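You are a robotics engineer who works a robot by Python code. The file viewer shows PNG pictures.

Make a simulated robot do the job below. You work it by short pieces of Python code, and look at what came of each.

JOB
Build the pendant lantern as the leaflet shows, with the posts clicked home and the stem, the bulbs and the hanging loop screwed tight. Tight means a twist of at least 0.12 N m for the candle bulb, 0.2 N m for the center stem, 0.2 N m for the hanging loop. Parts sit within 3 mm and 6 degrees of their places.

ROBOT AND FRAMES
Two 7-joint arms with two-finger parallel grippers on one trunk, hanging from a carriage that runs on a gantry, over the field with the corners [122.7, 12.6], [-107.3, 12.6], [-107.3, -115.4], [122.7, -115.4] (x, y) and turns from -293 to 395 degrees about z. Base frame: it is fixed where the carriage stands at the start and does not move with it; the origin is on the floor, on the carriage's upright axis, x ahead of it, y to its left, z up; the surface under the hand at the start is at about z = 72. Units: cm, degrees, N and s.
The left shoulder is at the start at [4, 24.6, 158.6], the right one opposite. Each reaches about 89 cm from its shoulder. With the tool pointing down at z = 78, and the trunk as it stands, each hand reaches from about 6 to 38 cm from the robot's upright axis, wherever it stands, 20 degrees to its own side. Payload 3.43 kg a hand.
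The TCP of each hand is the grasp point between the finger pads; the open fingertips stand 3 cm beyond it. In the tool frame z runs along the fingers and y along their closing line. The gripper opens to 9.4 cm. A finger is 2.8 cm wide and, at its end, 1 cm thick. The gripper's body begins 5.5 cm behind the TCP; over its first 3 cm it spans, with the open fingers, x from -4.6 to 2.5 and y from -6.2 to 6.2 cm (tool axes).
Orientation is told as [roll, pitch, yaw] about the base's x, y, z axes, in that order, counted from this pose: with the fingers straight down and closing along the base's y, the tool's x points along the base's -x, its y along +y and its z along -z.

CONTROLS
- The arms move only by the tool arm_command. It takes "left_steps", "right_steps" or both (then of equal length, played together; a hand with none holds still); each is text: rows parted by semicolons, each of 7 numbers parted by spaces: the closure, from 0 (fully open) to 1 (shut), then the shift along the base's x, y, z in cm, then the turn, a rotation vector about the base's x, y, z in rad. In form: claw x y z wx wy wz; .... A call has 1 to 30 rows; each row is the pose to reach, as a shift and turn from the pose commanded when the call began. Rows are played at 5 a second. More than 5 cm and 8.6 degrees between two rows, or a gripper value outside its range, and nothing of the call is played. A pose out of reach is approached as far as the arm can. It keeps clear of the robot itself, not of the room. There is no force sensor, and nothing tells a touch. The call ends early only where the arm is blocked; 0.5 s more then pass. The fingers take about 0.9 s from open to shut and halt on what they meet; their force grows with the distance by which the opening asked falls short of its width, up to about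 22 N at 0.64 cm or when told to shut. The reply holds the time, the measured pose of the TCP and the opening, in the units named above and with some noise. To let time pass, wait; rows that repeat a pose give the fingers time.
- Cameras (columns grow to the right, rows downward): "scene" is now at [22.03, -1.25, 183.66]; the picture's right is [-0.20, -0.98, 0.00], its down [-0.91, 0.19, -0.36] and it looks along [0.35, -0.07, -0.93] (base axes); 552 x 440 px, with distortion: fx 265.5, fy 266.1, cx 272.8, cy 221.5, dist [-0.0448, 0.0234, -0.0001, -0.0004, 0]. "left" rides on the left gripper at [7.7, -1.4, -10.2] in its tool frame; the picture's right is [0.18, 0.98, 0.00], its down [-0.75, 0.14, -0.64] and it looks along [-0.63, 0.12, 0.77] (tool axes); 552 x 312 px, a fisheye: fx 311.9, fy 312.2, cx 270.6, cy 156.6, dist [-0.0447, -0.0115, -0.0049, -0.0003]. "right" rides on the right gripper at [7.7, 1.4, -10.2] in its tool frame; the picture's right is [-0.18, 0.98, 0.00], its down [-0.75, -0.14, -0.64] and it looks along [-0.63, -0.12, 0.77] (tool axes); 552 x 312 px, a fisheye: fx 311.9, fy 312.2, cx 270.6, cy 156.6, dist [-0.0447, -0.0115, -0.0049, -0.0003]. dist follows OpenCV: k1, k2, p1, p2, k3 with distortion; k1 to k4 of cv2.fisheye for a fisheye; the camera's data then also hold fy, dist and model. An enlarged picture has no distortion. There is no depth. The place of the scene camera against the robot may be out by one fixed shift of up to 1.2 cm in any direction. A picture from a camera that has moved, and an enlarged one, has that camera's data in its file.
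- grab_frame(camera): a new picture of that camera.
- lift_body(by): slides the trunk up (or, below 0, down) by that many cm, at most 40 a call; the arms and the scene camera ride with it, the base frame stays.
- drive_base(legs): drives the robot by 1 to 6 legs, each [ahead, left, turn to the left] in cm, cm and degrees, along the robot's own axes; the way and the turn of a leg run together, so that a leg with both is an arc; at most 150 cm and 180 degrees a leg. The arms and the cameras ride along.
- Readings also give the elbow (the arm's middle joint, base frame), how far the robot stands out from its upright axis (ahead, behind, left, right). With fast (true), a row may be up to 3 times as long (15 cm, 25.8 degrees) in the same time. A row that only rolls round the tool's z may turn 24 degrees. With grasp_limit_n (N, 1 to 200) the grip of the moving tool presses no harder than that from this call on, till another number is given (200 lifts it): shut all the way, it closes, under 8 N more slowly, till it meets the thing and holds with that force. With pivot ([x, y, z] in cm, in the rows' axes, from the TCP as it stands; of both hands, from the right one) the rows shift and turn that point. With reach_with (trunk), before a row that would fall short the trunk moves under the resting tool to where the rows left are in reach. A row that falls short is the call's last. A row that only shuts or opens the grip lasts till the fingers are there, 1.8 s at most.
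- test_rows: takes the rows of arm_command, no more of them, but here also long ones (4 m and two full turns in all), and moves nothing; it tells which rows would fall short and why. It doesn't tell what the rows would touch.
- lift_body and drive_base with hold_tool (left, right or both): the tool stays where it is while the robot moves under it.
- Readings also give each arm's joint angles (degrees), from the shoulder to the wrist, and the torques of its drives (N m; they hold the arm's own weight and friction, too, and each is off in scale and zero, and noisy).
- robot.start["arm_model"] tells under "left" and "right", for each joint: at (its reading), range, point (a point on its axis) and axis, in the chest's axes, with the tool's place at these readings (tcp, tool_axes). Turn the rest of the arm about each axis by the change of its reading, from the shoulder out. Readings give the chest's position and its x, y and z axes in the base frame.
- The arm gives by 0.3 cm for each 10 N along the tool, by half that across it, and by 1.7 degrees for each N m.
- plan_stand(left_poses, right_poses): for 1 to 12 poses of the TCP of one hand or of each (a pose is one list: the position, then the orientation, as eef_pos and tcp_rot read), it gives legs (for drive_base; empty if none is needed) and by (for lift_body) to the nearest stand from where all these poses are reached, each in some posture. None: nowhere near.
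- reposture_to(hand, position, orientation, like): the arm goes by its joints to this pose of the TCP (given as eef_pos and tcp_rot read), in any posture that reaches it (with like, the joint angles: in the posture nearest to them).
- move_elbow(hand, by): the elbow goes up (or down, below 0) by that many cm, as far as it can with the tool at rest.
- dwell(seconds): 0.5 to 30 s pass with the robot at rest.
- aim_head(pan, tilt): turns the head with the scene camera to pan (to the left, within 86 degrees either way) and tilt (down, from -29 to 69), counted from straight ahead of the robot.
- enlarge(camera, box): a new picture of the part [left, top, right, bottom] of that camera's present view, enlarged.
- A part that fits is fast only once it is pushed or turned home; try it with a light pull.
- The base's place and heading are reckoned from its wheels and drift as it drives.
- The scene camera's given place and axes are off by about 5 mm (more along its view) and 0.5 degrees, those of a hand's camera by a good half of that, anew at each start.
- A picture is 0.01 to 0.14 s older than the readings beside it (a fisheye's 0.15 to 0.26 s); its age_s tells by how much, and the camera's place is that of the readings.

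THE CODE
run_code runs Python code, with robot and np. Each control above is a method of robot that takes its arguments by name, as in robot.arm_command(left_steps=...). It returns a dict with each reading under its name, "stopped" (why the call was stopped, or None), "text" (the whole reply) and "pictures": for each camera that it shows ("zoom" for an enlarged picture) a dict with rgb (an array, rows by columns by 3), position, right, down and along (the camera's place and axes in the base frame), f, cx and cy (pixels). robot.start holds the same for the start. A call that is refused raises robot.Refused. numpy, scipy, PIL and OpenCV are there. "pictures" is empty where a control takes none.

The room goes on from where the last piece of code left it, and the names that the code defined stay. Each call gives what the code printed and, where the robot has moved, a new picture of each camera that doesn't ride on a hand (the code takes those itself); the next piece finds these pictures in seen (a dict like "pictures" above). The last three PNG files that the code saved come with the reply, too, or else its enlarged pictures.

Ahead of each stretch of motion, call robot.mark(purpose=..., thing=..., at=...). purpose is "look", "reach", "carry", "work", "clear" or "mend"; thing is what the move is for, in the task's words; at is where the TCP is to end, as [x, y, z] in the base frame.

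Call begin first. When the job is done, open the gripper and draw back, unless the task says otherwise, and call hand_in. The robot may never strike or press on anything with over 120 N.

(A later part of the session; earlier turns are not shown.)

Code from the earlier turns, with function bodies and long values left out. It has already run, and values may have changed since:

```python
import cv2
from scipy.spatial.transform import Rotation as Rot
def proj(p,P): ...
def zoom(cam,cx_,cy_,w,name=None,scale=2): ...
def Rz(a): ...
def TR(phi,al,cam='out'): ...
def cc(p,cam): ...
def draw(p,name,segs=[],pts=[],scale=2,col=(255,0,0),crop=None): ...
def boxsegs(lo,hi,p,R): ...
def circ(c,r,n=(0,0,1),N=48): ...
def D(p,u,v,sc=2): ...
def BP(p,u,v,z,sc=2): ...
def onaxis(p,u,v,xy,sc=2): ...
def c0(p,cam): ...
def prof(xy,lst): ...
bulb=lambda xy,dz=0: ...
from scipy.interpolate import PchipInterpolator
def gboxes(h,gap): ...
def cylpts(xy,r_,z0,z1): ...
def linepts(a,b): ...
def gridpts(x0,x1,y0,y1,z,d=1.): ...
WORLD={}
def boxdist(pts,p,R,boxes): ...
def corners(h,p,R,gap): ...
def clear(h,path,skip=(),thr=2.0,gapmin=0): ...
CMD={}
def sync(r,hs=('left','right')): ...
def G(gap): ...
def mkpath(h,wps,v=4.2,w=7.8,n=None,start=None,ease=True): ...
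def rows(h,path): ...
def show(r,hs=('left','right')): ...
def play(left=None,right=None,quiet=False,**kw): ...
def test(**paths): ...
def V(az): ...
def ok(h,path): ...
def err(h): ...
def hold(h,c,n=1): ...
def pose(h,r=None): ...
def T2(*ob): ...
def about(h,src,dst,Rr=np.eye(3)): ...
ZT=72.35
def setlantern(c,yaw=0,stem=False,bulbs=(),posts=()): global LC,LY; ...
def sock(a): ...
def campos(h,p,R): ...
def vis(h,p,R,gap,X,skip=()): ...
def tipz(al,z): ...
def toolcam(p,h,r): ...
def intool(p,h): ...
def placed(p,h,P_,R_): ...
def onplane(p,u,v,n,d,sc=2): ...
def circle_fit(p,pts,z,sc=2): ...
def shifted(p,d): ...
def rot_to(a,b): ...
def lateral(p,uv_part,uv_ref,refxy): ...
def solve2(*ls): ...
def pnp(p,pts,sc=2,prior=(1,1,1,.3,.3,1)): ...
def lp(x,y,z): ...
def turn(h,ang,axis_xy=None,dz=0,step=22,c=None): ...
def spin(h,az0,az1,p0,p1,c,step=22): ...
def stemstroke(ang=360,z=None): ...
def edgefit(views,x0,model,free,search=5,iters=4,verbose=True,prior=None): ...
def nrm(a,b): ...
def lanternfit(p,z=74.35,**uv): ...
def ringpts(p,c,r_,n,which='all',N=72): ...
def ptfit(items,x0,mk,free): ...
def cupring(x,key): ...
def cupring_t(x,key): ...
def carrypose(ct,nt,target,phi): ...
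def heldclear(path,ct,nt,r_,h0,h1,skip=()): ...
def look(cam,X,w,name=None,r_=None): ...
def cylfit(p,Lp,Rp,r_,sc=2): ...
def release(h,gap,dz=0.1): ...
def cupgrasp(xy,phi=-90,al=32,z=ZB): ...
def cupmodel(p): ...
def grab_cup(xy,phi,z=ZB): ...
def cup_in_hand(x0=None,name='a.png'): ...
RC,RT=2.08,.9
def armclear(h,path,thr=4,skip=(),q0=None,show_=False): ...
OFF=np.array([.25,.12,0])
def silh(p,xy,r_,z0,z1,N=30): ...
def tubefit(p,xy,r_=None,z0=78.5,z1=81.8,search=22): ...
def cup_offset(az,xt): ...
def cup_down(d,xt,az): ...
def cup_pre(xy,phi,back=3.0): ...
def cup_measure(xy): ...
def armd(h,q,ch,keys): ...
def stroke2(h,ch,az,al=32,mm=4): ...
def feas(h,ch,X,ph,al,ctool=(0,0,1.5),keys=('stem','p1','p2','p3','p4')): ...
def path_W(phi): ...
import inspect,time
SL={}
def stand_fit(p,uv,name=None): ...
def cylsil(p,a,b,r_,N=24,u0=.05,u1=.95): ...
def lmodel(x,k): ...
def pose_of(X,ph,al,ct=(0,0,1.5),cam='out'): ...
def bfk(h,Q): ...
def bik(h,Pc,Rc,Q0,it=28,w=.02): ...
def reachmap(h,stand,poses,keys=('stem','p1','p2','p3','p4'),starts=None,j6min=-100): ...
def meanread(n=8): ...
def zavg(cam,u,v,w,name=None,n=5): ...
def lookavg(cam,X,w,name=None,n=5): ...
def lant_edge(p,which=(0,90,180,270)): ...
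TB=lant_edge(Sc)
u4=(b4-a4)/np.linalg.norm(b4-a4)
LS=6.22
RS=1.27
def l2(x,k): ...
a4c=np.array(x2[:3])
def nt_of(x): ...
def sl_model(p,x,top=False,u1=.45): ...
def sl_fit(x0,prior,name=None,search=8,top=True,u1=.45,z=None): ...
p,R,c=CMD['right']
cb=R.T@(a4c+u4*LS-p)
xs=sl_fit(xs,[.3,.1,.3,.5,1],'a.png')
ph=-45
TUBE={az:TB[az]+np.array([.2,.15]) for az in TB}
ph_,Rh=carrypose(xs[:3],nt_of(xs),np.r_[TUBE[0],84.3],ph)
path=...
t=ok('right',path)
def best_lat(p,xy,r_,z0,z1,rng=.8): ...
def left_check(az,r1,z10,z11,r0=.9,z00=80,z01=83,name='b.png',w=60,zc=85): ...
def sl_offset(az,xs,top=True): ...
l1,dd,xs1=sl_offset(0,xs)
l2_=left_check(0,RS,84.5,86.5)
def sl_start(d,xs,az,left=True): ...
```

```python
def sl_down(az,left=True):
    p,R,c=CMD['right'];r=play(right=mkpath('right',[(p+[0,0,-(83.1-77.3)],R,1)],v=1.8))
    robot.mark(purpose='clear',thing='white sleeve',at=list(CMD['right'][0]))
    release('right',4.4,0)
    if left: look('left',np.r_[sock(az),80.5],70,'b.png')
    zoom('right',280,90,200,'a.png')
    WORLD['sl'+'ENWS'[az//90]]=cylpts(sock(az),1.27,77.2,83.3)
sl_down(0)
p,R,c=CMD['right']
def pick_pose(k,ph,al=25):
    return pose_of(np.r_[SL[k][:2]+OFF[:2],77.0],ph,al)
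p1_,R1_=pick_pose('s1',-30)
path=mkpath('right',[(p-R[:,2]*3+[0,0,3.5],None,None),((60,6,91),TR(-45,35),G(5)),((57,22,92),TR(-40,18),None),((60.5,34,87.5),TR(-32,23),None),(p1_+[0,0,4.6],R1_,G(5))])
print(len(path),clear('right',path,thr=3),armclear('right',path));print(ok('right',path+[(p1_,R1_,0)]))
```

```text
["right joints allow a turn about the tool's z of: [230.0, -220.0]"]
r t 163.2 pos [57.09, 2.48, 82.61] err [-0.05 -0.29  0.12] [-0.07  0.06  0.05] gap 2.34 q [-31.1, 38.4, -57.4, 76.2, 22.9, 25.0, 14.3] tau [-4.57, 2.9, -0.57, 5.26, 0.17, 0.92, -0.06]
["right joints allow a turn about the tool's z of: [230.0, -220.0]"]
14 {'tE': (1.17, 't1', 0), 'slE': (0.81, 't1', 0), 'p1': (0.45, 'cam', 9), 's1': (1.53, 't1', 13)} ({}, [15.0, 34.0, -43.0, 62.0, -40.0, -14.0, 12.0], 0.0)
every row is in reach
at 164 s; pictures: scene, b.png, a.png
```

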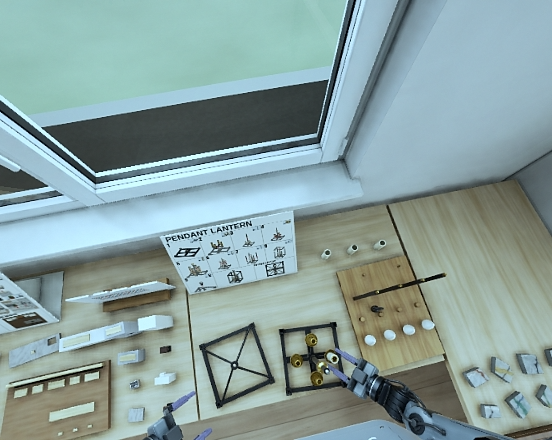

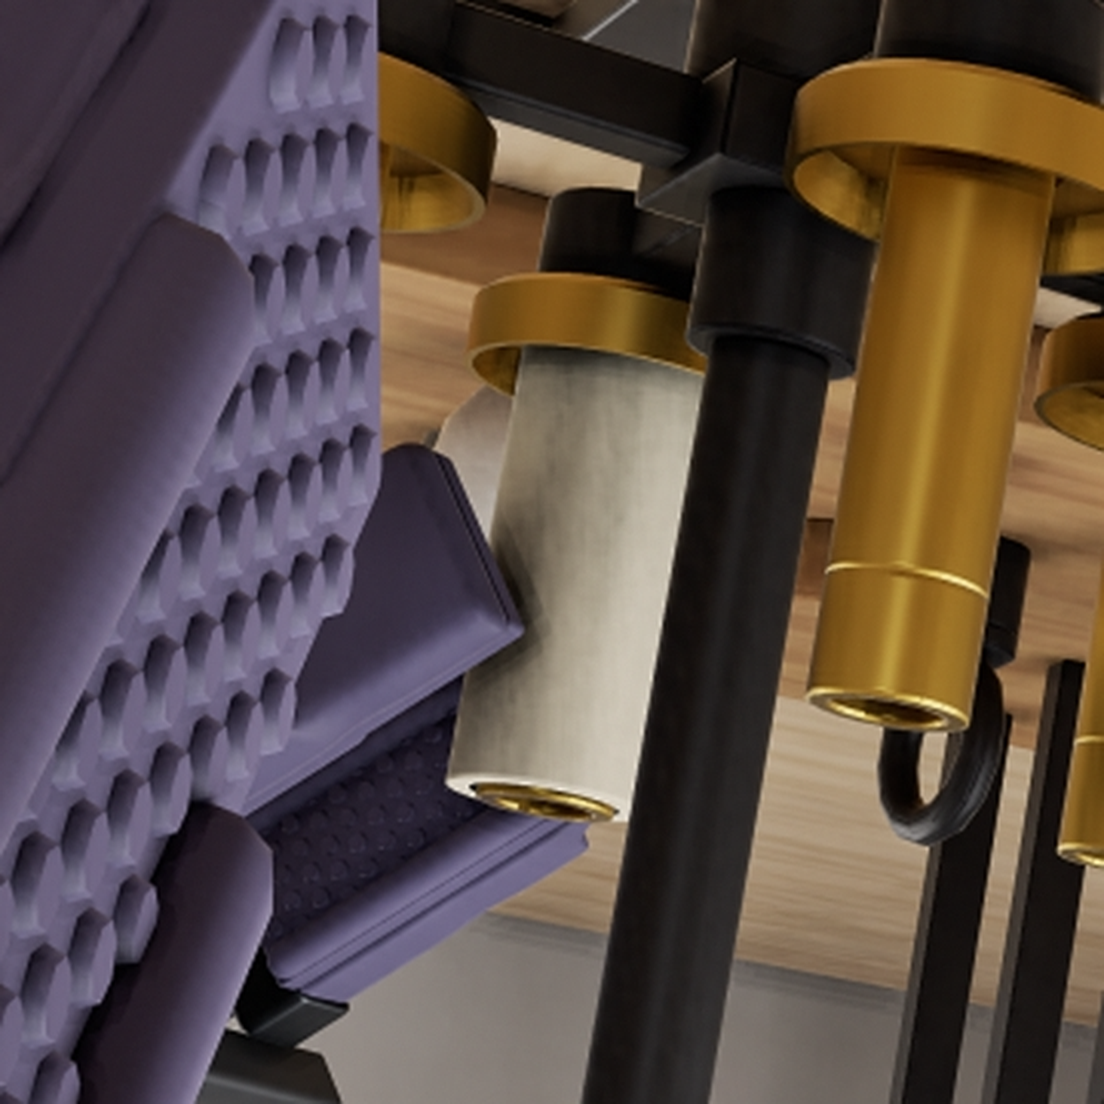

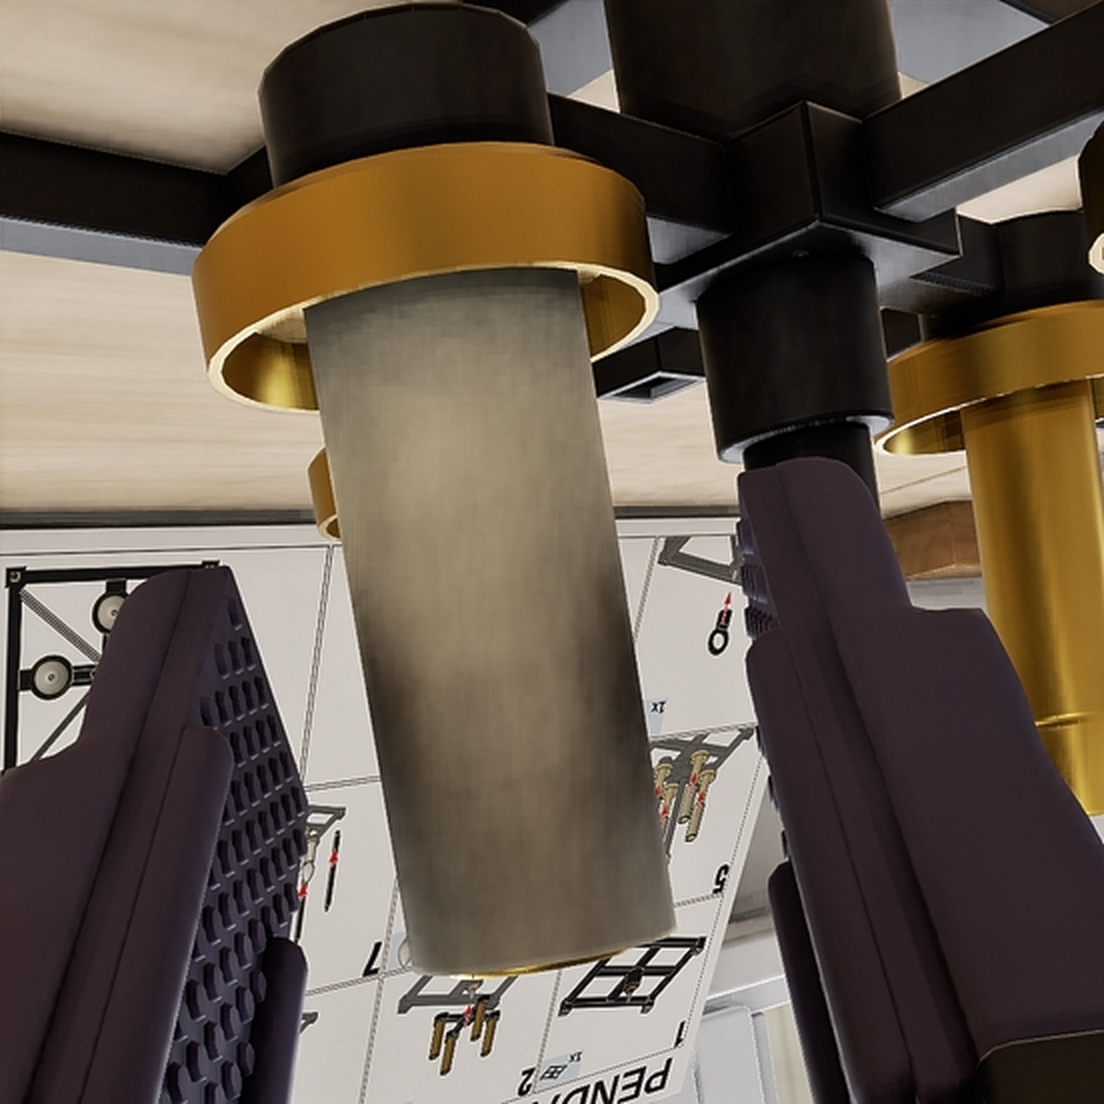

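```python
from scipy.ndimage import distance_transform_edt,map_coordinates
from scipy.optimize import minimize
def boxpts(lo,hi,s=1.1):
    g=[np.linspace(a,b,max(2,int(np.ceil((b-a)/s))+1)) for a,b in zip(lo,hi)];X=np.stack(np.meshgrid(*g,indexing='ij'),-1).reshape(-1,3)
    return X[((X==np.array(lo))|(X==np.array(hi))).any(1)]
def grip_pts(h,gap): return np.concatenate([boxpts(*b,s=1.6 if k=='wrist' else 1.2) for k,b in gboxes(h,gap).items()])
def held_pts(cb,nt,r_,L_):
    return np.concatenate([circ(np.array(cb)+np.array(nt)*t,r_,nt,8) for t in np.linspace(0,L_,int(L_)+2)])
GO=np.array([-5,-25,70.]);GS=.5
def field(skip=()):
    occ=np.ones((230,160,110),bool)
    for k,v in WORLD.items():
        if k in skip:continue
        i=np.round((v-GO)/GS).astype(int);i=i[((i>=0)&(i<occ.shape)).all(1)];occ[tuple(i.T)]=False
    occ[:,int((-6.6-GO[1])/GS):,:int((ZT-GO[2])/GS)+1]=False
    return distance_transform_edt(occ,sampling=GS).astype(np.float32)
def route(h,pre,mids,post,gap=5,held=None,skip=(),margin=3.2,v=4.4,w=8.0,c=None,maxfev=700,F=None):
    """pre/post: fixed waypoints (p,R,claw); mids: [(x,y,z,phi,al)] are moved to keep the margin"""
    F=field(skip) if F is None else F;pts=grip_pts(h,gap)
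    if held is not None: pts=np.r_[pts,held]
    A_=pre[-1] if pre else CMD[h];B_=post[0];c=B_[2] if c is None else c
    def dist(Ps,Rs):
        X=(Ps[:,None]+np.einsum('nij,kj->nki',Rs,pts)-GO)/GS
        return map_coordinates(F,X.reshape(-1,3).T,order=1,mode='nearest').reshape(len(Ps),-1).min(1)
    dA,dB=dist(np.array([A_[0],B_[0]]),np.array([A_[1],B_[1]]))
    wp=lambda x:[(m[:3],TR(m[3]*3,m[4]*3),c) for m in x.reshape(-1,5)]
    def cost(x,ret=False):
        W=[A_]+wp(x)+[B_];Pw=np.array([q[0] for q in W],float);Rw=Rot.from_matrix([q[1] for q in W]);rv=(Rw[:-1].inv()*Rw[1:]).as_rotvec()
        cl=np.linalg.norm(np.diff(Pw,axis=0),axis=1)/v;ca=np.degrees(np.linalg.norm(rv,axis=1))/w;cs=np.maximum(np.maximum(cl,ca),.3);s=np.r_[0,np.cumsum(cs)]
        t=np.linspace(0,s[-1],28);i=np.minimum(np.searchsorted(s,t,side='right')-1,len(cs)-1);Ps=PchipInterpolator(s,Pw)(t);Rs=(Rw[i]*Rot.from_rotvec(rv[i]*((t-s[i])/cs[i])[:,None])).as_matrix()
        d=dist(Ps,Rs);need=np.minimum(margin,np.minimum(dA+.5*t,dB+.5*(s[-1]-t)))
        if ret:return d,need
        return np.sum((cl**4+ca**4)**.25)+.3*(cl.sum()+ca.sum())+.03*np.sum(cs**2)+3*np.sum(np.maximum(0,need-d)**2)+3*np.maximum(0,need-d).max()
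    x0=(np.array(mids,float)/[1,1,1,3,3]).ravel();sim=np.r_[[x0],x0+2*np.eye(len(x0))]
    s=minimize(cost,x0,method='Nelder-Mead',options=dict(maxfev=maxfev,initial_simplex=sim,adaptive=True));d,need=cost(s.x,True)
    print('mids',(s.x.reshape(-1,5)*[1,1,1,3,3]).round(1).tolist(),'short',np.maximum(0,need-d).max().round(2))
    return mkpath(h,list(pre)+wp(s.x)+list(post),v=v,w=w-.2)
def vet(h,path,extra=(),skip=(),held=None):
    print(len(path),'rows',clear(h,path,skip=skip,thr=2.5),armclear(h,path,skip=skip),heldclear(path[2:],*held,skip=skip) if held else '');t=ok(h,list(path)+list(extra));print(t);return 'every row' in t
t0=time.time()
p,R,c=CMD['right'];p1_,R1_=pick_pose('s1',-25)
path=route('right',[(p-R[:,2]*2.5+[0,0,3.5],R,G(5))],[(58,8,92,-42,33),(56,26,91,-33,20)],[(p1_+[0,0,4.8],R1_,G(5))])
vet('right',path,[(p1_,R1_,0)]);print(time.time()-t0)
```

```text
mids [[58.2, 5.7, 91.1, -40.9, 50.0], [53.5, 28.0, 87.6, -30.9, 28.5]] short 0.0
13 rows {'tE': (1.3, 't1', 0), 'slE': (0.97, 't1', 0), 's1': (1.67, 't1', 12)} ({}, [19.0, 35.0, -50.0, 61.0, -41.0, -10.0, 13.0], 0.0) 
every row is in reach
13.970653772354126
at 164 s; pictures: scene
```

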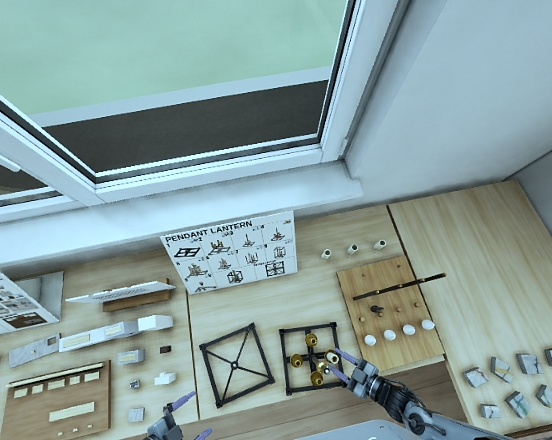

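```python
robot.mark(purpose='reach',thing='white sleeve',at=list(p1_))
play(right=path)
def sl_see(k,name='a.png'):
    p,R,c=CMD['right'];Ra=placed(zoom('right',280,85,170),'right',p,R);n=np.array([0,0,1.])
    def model(x,j):
        t=np.array([x[0],x[1],x[2]+LS]);b=np.array(x[:3])
        return [ringpts(Ra,t,RS,n,'far'),ringpts(Ra,t,.97,n),ringpts(Ra,b,RS,n,'near')]+silh(Ra,x[:2],RS,x[2]+.3,x[2]+LS-.3)
    x0=np.r_[SL[k][:2]+OFF[:2],ZT-.1];a,nn,_=best_lat(Ra,x0[:2],RS,73,78);x0[:2]+=a*nn
    x=edgefit([Ra],x0,model,[0,1,2],search=12,iters=7)
    draw(Ra,name,[s[0] for s in model(x,0)]);print('vs scene',x[:2]-SL[k][:2]);return x
xq=sl_see('s1')
```

```text
["right joints allow a turn about the tool's z of: [250.0, -240.0]"]
r t 167.1 pos [64.94, 38.1, 83.37] err [ 0.26 -0.24  0.21] [-0.21 -0.01 -0.02] gap 5.05 q [19.7, 36.6, -52.1, 61.8, -40.1, -9.6, 14.5] tau [7.82, 5.69, 5.25, 5.51, 0.22, 0.37, -0.03]
fit [63.64, 38.785, 71.881] med 0.25 n 145
vs scene [-0.21  0.3 ]
at 167 s; pictures: scene, a.png
```

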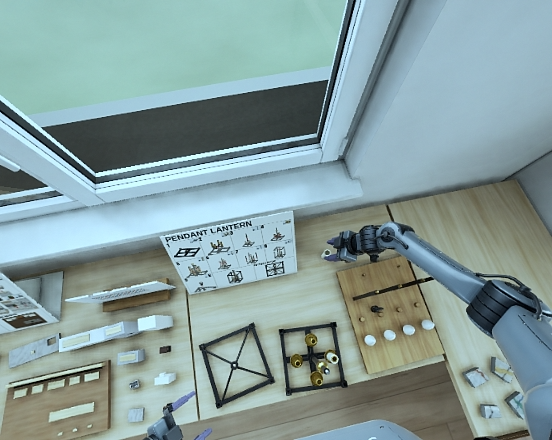

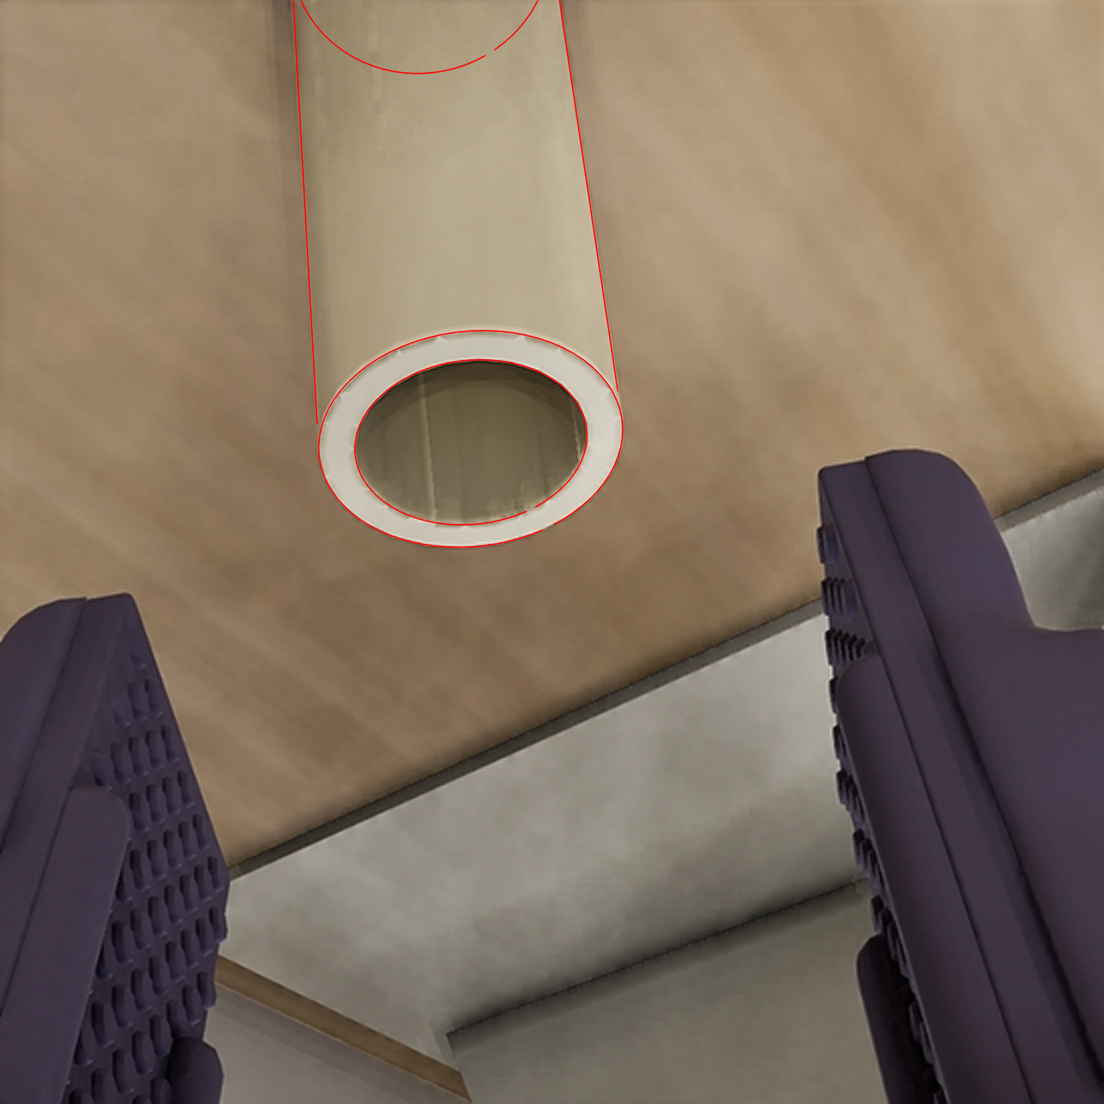

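```python
def sl_grab(k,xq,ph,al=25):
    p,R=pose_of(np.r_[xq[:2],xq[2]+4.85],ph,al)
    play(right=mkpath('right',[(p+[0,0,2.5],R,G(4.4)),(p,R,G(3.6))],v=2.4),quiet=True);play(right=[(p,R,1)],grasp_limit_n=12)
    cb=R.T@(np.array(xq)-p);WORLD.pop(k,None)
    return sl_fit(np.r_[cb[0],0.03,cb[2],al,0],[.3,.1,.3,1,1],'a.png',8)
def sl_route(xs,az,ph,mids,up=3.0):
    p,R,c=CMD['right'];pe,Re=carrypose(xs[:3],nt_of(xs),np.r_[TUBE[az],84.35],ph)
    path=route('right',[(p+[0,0,up],R,1)],mids,[(pe+[0,0,1.6],Re,1),(pe,Re,1)],gap=2.5,held=held_pts(xs[:3],nt_of(xs),RS,LS))
    return path,vet('right',path,[(pe+[0,0,-7],Re,1)],held=(xs[:3],nt_of(xs),RS,0,LS))
xs=sl_grab('s1',xq,-25)
path,good=sl_route(xs,90,50,[(59,30,88,0,25),(53,18,92,30,25)])
```

```text
["right joints allow a turn about the tool's z of: [280.0, -250.0]"]
["right joints allow a turn about the tool's z of: [280.0, -250.0]"]
r t 169.7 pos [64.27, 38.45, 78.27] err [ 0.05 -0.07  0.18] [-0.29 -0.19 -0.12] gap 2.41 q [23.3, 27.6, -55.5, 43.1, -36.5, -3.1, 7.4] tau [8.3, 4.43, 3.77, 4.72, 0.15, 0.34, -0.06]
fit [2.173, 0.092, 5.706, 26.33, -1.139] med 0.35 n 93
mids [[58.9, 29.2, 86.6, 2.0, 25.6], [53.6, 18.7, 92.5, 30.8, 26.3]] short 0.0
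12 rows {} ({}, [17.0, 41.0, -73.0, 101.0, -59.0, -28.0, -14.0], 0.0) (0.8, 'tN', 9)
every row is in reach
at 170 s; pictures: scene, a.png
```

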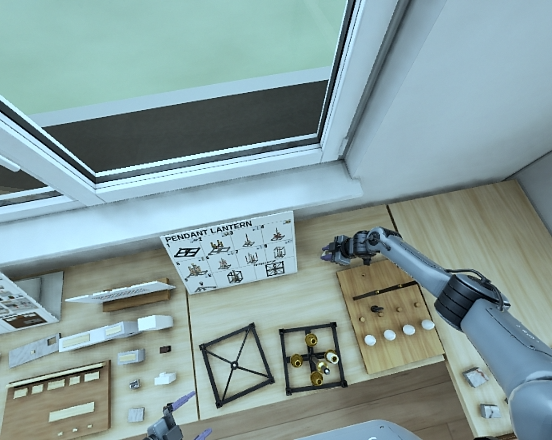

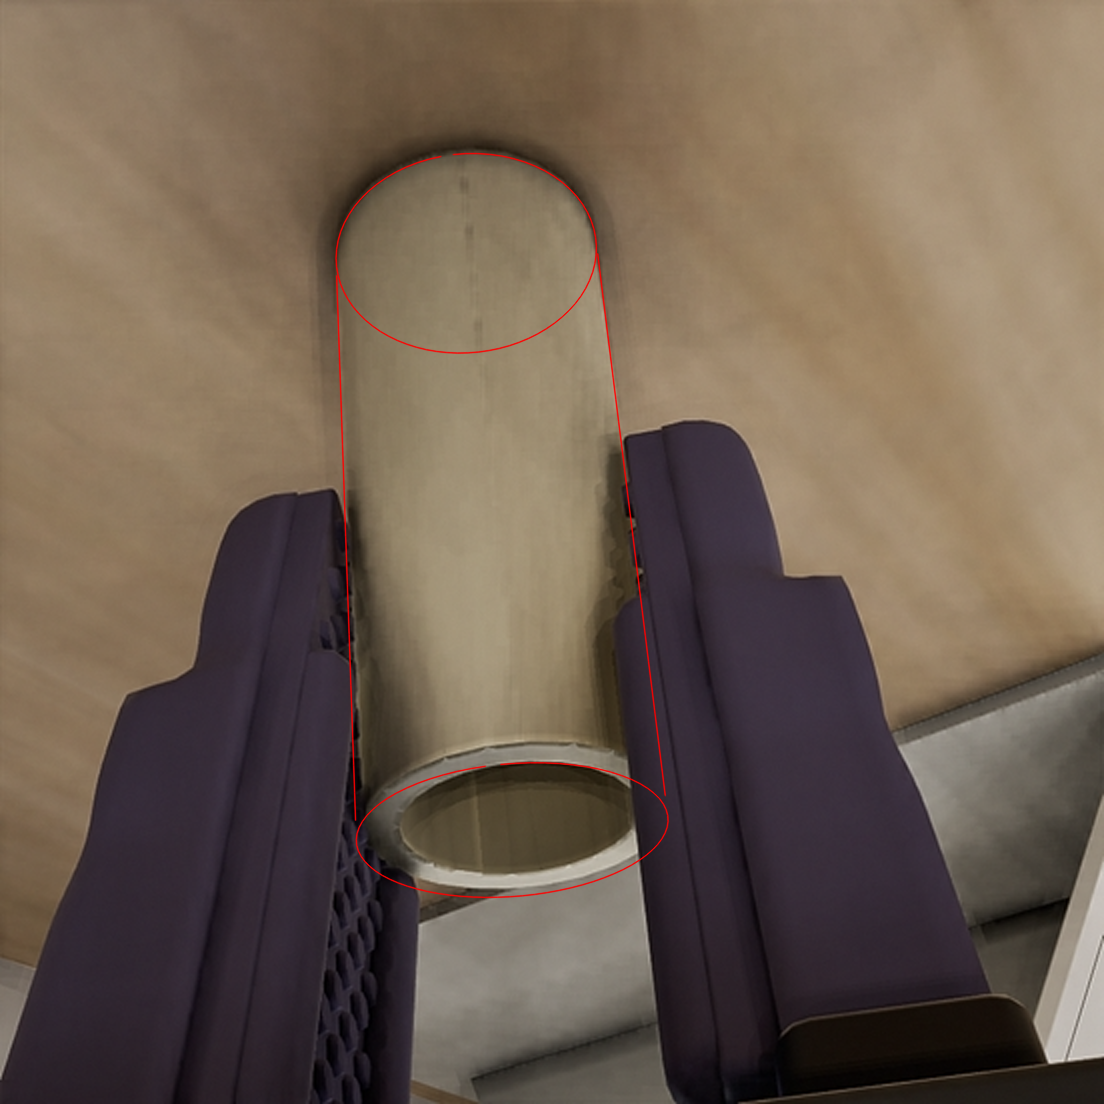

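```python
def sl_model(p,x,top=False,u1=.45):
    n=nt_of(x);b=np.array(x[:3]);t=b+n*LS
    out=cylsil(p,b,t,RS,24,.03,u1)+[ringpts(p,b,RS,n,'near')]
    if top:
        if x[3]>45: out+=[ringpts(p,t,RS,n,'near')]
        else:
            for r_,wh in((.97,'all'),(RS,'far')):
                pts,m=ringpts(p,t,r_,n,wh);out.append((pts,m&(abs(pts[:,1]+.1)<.75)))
    return out
def sl_fit0(x0,name='a.png'):
    z=zoom('right',280,100,200);Rt=intool(z,'right');g=cv2.GaussianBlur(Rt['rgb'].astype(np.float32),(0,0),1.2);gm=np.sqrt(np.sqrt((cv2.Sobel(g,cv2.CV_32F,1,0)**2+cv2.Sobel(g,cv2.CV_32F,0,1)**2).sum(2)));best=(-1,)
    for dx in np.arange(-.4,.41,.05):
        for dz in np.arange(-.4,.41,.05):
            x=np.array(x0)+[dx,0,dz,0,0];sc=0
            for pts,m in sl_model(Rt,x,True)[2:]:
                uv=proj(Rt,pts[m]).astype(np.float32);sc+=cv2.remap(gm,uv[None,:,0],uv[None,:,1],cv2.INTER_LINEAR).mean()
            if sc>best[0]:best=(sc,x)
    return sl_fit(best[1],[.15,.1,.15,.7,.7],name,3,z=z)
xs=sl_fit0(np.array([2.1,.06,5.85,25,-.3]))
pe,Re=carrypose(xs[:3],nt_of(xs),np.r_[TUBE[90],84.35],50);p,R,c=CMD['right']
path=mkpath('right',[(p+[0,0,3],R,1),((58.9,29.2,86.6),TR(2,25.6),1),((53.6,18.7,92.5),TR(30.8,26.3),1),(pe+[0,0,1.6],Re,1),(pe,Re,1)],v=4.4)
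good=vet('right',path,held=(xs[:3],nt_of(xs),RS,0,LS))
```

```text
fit [2.128, 0.07, 5.809, 24.657, -0.16] med 0.24 n 128
12 rows {} ({}, [17.0, 40.0, -74.0, 102.0, -60.0, -31.0, -12.0], 0.0) (0.8, 'tN', 9)
every row is in reach
at 170 s; pictures: scene, a.png
```

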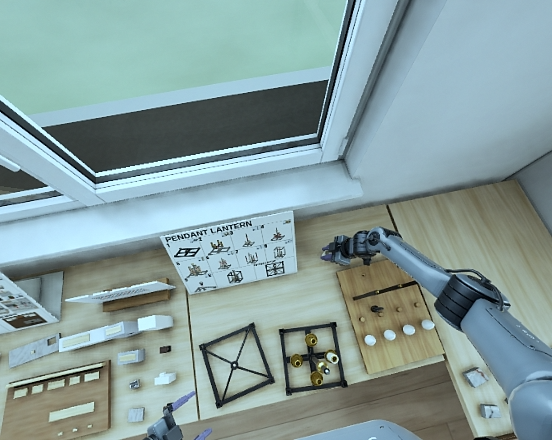

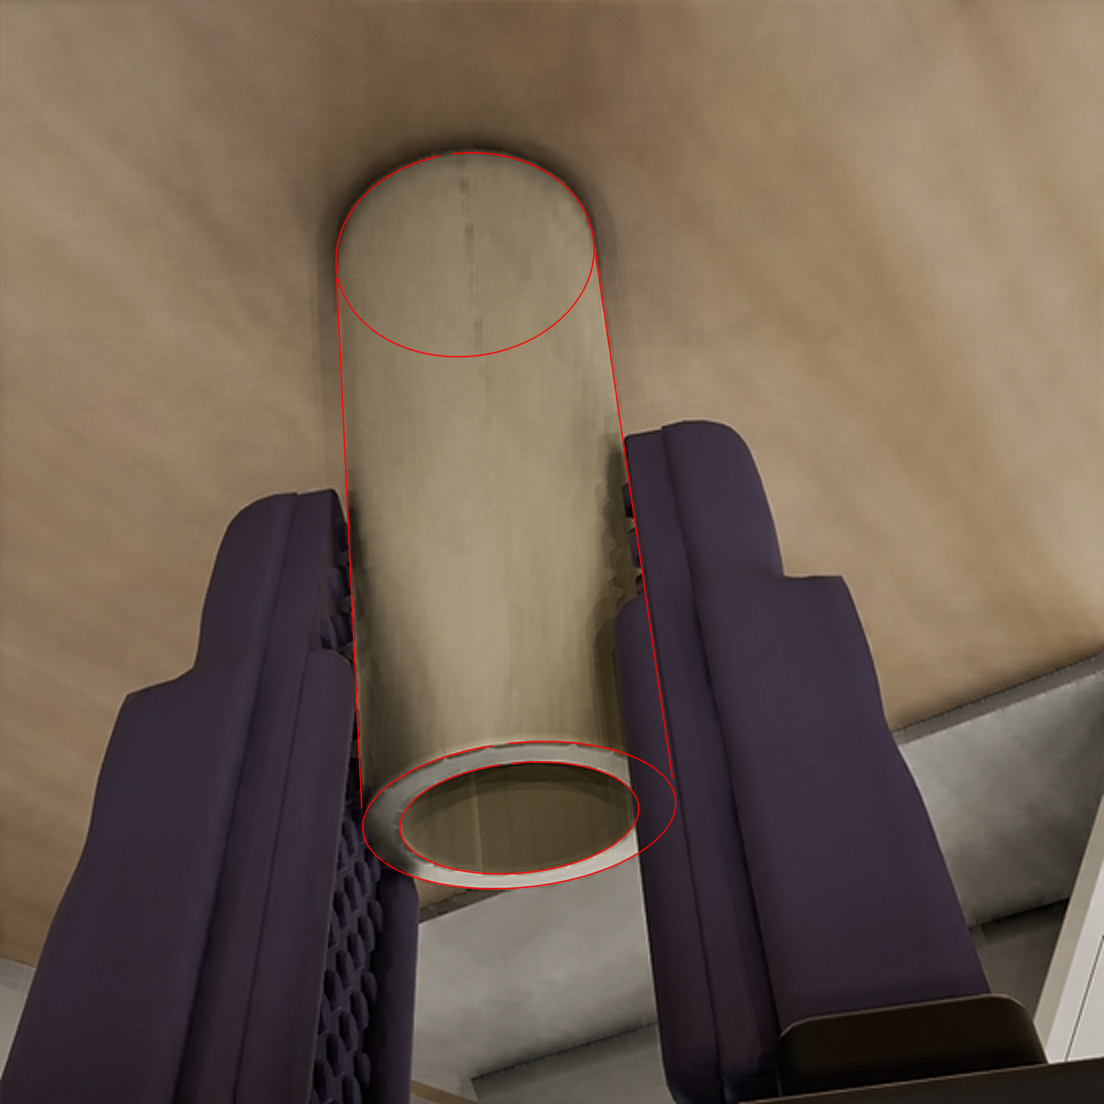

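```python
robot.mark(purpose='carry',thing='white sleeve',at=list(pe+[0,0,-7.05]))
play(right=path)
def scene_check(az,name='c.png',zb=84.3):
    S_=cc(look('scene',np.r_[sock(az),86],30),'scene');n=np.array([0,0,1.]);s=TB[az]
    # tube from its foot in the cup and its sides; sleeve from its top rings
    x=edgefit([S_],s,lambda x,k:silh(S_,x,.9,78.5,81)+[ringpts(S_,np.r_[x,81.95],.9,n,'near')],[0,1],search=6,iters=5,prior=[.3,.3])
    y=edgefit([S_],x,lambda y,k:[ringpts(S_,np.r_[y,zb+LS],RS,n,'far'),ringpts(S_,np.r_[y,zb+LS],.97,n),ringpts(S_,np.r_[y,zb],RS,n,'near')]+silh(S_,y,RS,zb,zb+2.5),[0,1],search=14,iters=7)
    draw(S_,name,[q[0] for q in silh(S_,x,.9,78.5,83)+silh(S_,y,RS,zb,zb+LS)]+[circ(np.r_[x,81.95],.9),circ(np.r_[y,zb],RS),circ(np.r_[y,zb+LS],RS),circ(np.r_[y,zb+LS],.97)])
    d=x-S_['position'][:2];d/=np.linalg.norm(d);nn=np.array([-d[1],d[0]]);print('scene need',x-y,'lat',nn.round(2),round((x-y)@nn,3));return nn,(x-y)@nn
l1,dd,xs1=sl_offset(90,xs)
l2_=left_check(90,RS,84.6,86.5)
l3=scene_check(90,zb=84.2)
print(solve2(l1,l2_),solve2(l1,l2_,l3))
```

```text
["right joints allow a turn about the tool's z of: [200.0, -190.0]"]
r t 172.6 pos [50.85, 10.73, 90.79] err [ 0.18 -0.22  0.27] [-0.06 -0.16 -0.  ] gap 2.4 q [18.2, 41.1, -75.6, 102.5, -59.8, -30.5, -11.1] tau [4.03, 3.04, 3.83, 6.56, -0.02, 0.31, -0.08]
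fit [2.171, 0.07, 5.767, 24.837, -0.087] med 0.23 n 133
fit [50.058, 10.692] med 0.25 n 54
bottom [50.44 10.58 84.37] tube [50.06 10.69] need [-0.38  0.11] lat [ 0.67 -0.74] -0.333 up [-0. -0.  1.]
left: need along [-0.33  0.95] 0.29 (tube off 0.21 )
fit [50.267, 10.318] med 0.26 n 38
fit [50.304, 10.262] med 0.26 n 60
scene need [-0.04  0.06] lat [0.61 0.79] 0.022
[-0.25  0.22] [-0.25  0.22]
at 173 s; pictures: scene, a.png, b.png, c.png
```

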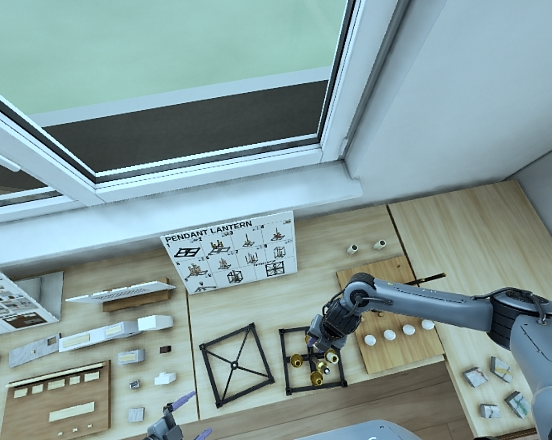

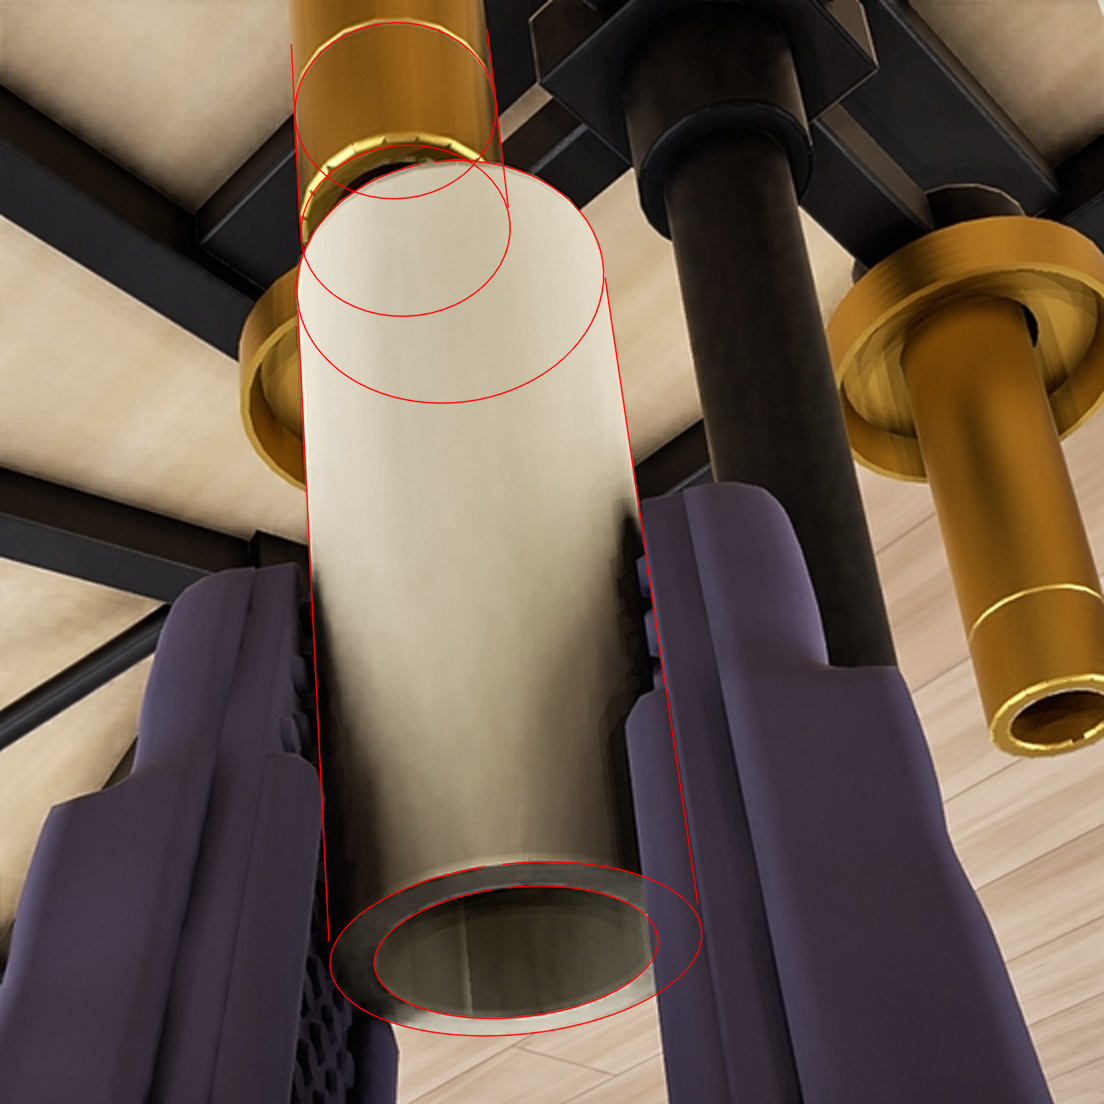

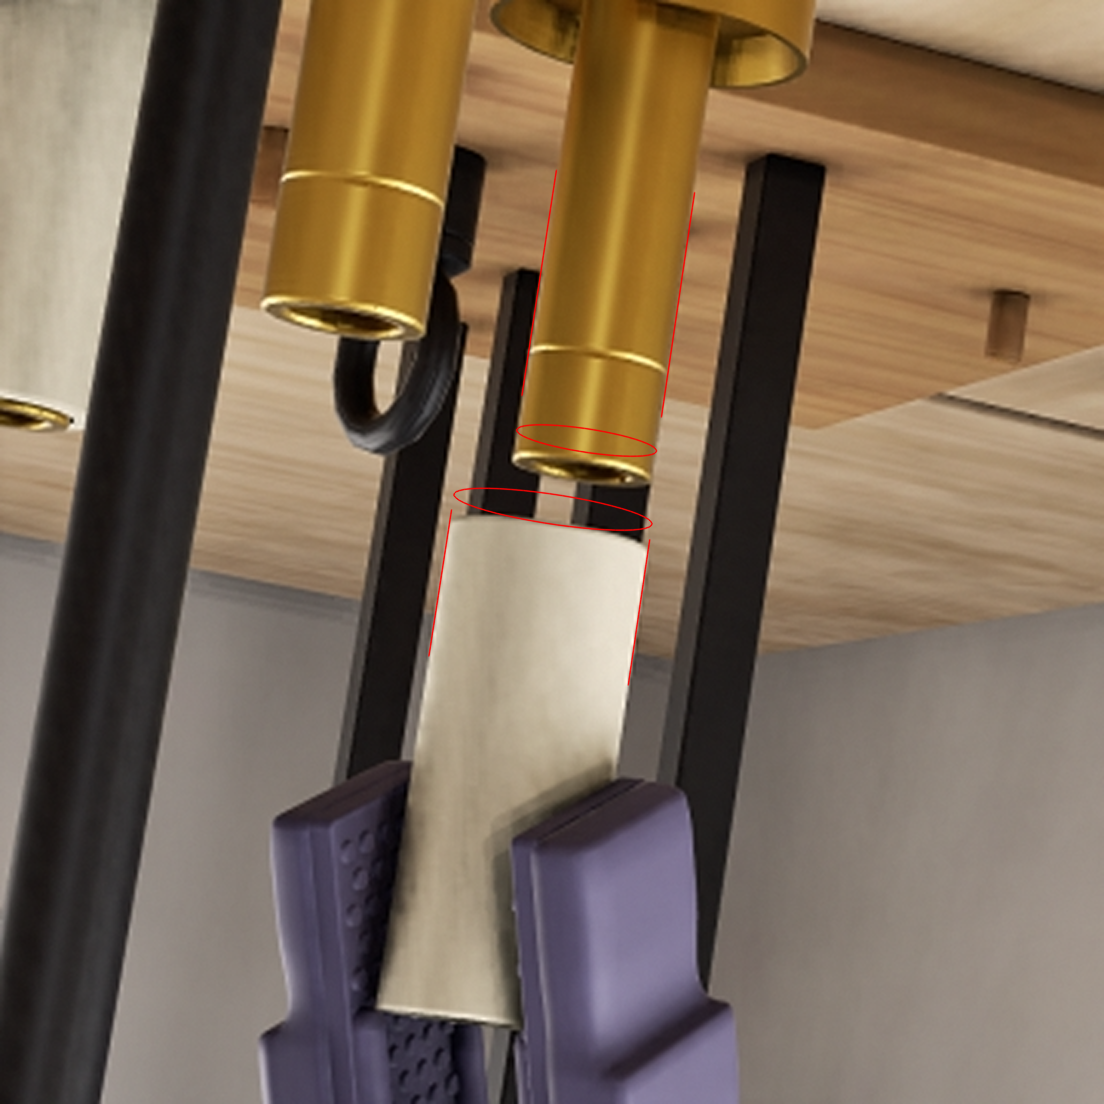

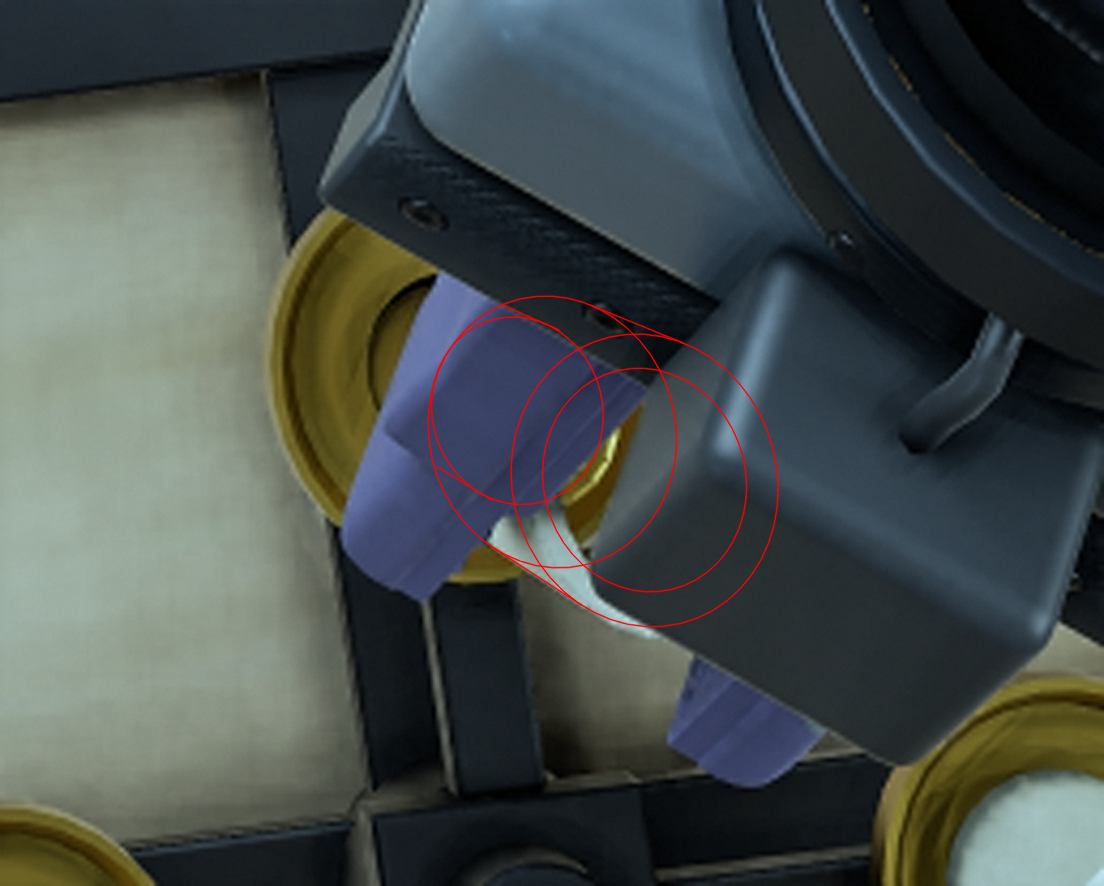

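```python
def sl_start(d,xs,az,zt,left=True):
    p,R,c=CMD['right'];d=np.r_[d,0];z0=(p+R@xs[:3])[2]
    r=play(right=[(p+d+[0,0,-.3],R,1),(p+d+[0,0,zt+.2-z0],R,1),(p+d+[0,0,zt-.15-z0],R,1),(p+d+[0,0,zt-.55-z0],R,1)])
    x=sl_fit(xs,[.15,.05,.15,2,1],'a.png',4,z=zoom('right',280,85,170));e=err('right')[2]
    if left: look('left',np.r_[sock(az),85],60,'b.png')
    bad=abs(x[3]-xs[3])>1.5 or np.linalg.norm(x[:3]-xs[:3])>.17 or e>.42
    print('CHECK' if bad else 'entered',e);return not bad
def sl_down(az,left=True):
    p,R,c=CMD['right'];r=play(right=mkpath('right',[(p+[0,0,-5.72],R,1)],v=1.8))
    robot.mark(purpose='clear',thing='white sleeve',at=list(CMD['right'][0]))
    release('right',4.4,0)
    if left: look('left',np.r_[sock(az),80.5],70,'c.png')
    else: zoom('right',280,90,200,'c.png')
    WORLD['sl'+'ENWS'[az//90]]=cylpts(sock(az),1.27,77.2,83.3)
good=sl_start(np.array([-.29,.2]),xs1,90,83.37)
```

```text
["right joints allow a turn about the tool's z of: [210.0, -190.0]"]
r t 173.7 pos [50.43, 10.97, 89.09] err [ 0.05 -0.18  0.12] [-0.19 -0.16 -0.06] gap 2.4 q [17.9, 39.4, -76.0, 98.7, -57.9, -29.9, -13.6] tau [4.44, 2.76, 3.85, 7.32, -0.06, 0.35, -0.05]
fit [2.171, 0.069, 5.767, 24.84, -0.083] med 0.24 n 131
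entered 0.12282080370714255
at 174 s; pictures: scene, a.png, b.png
```

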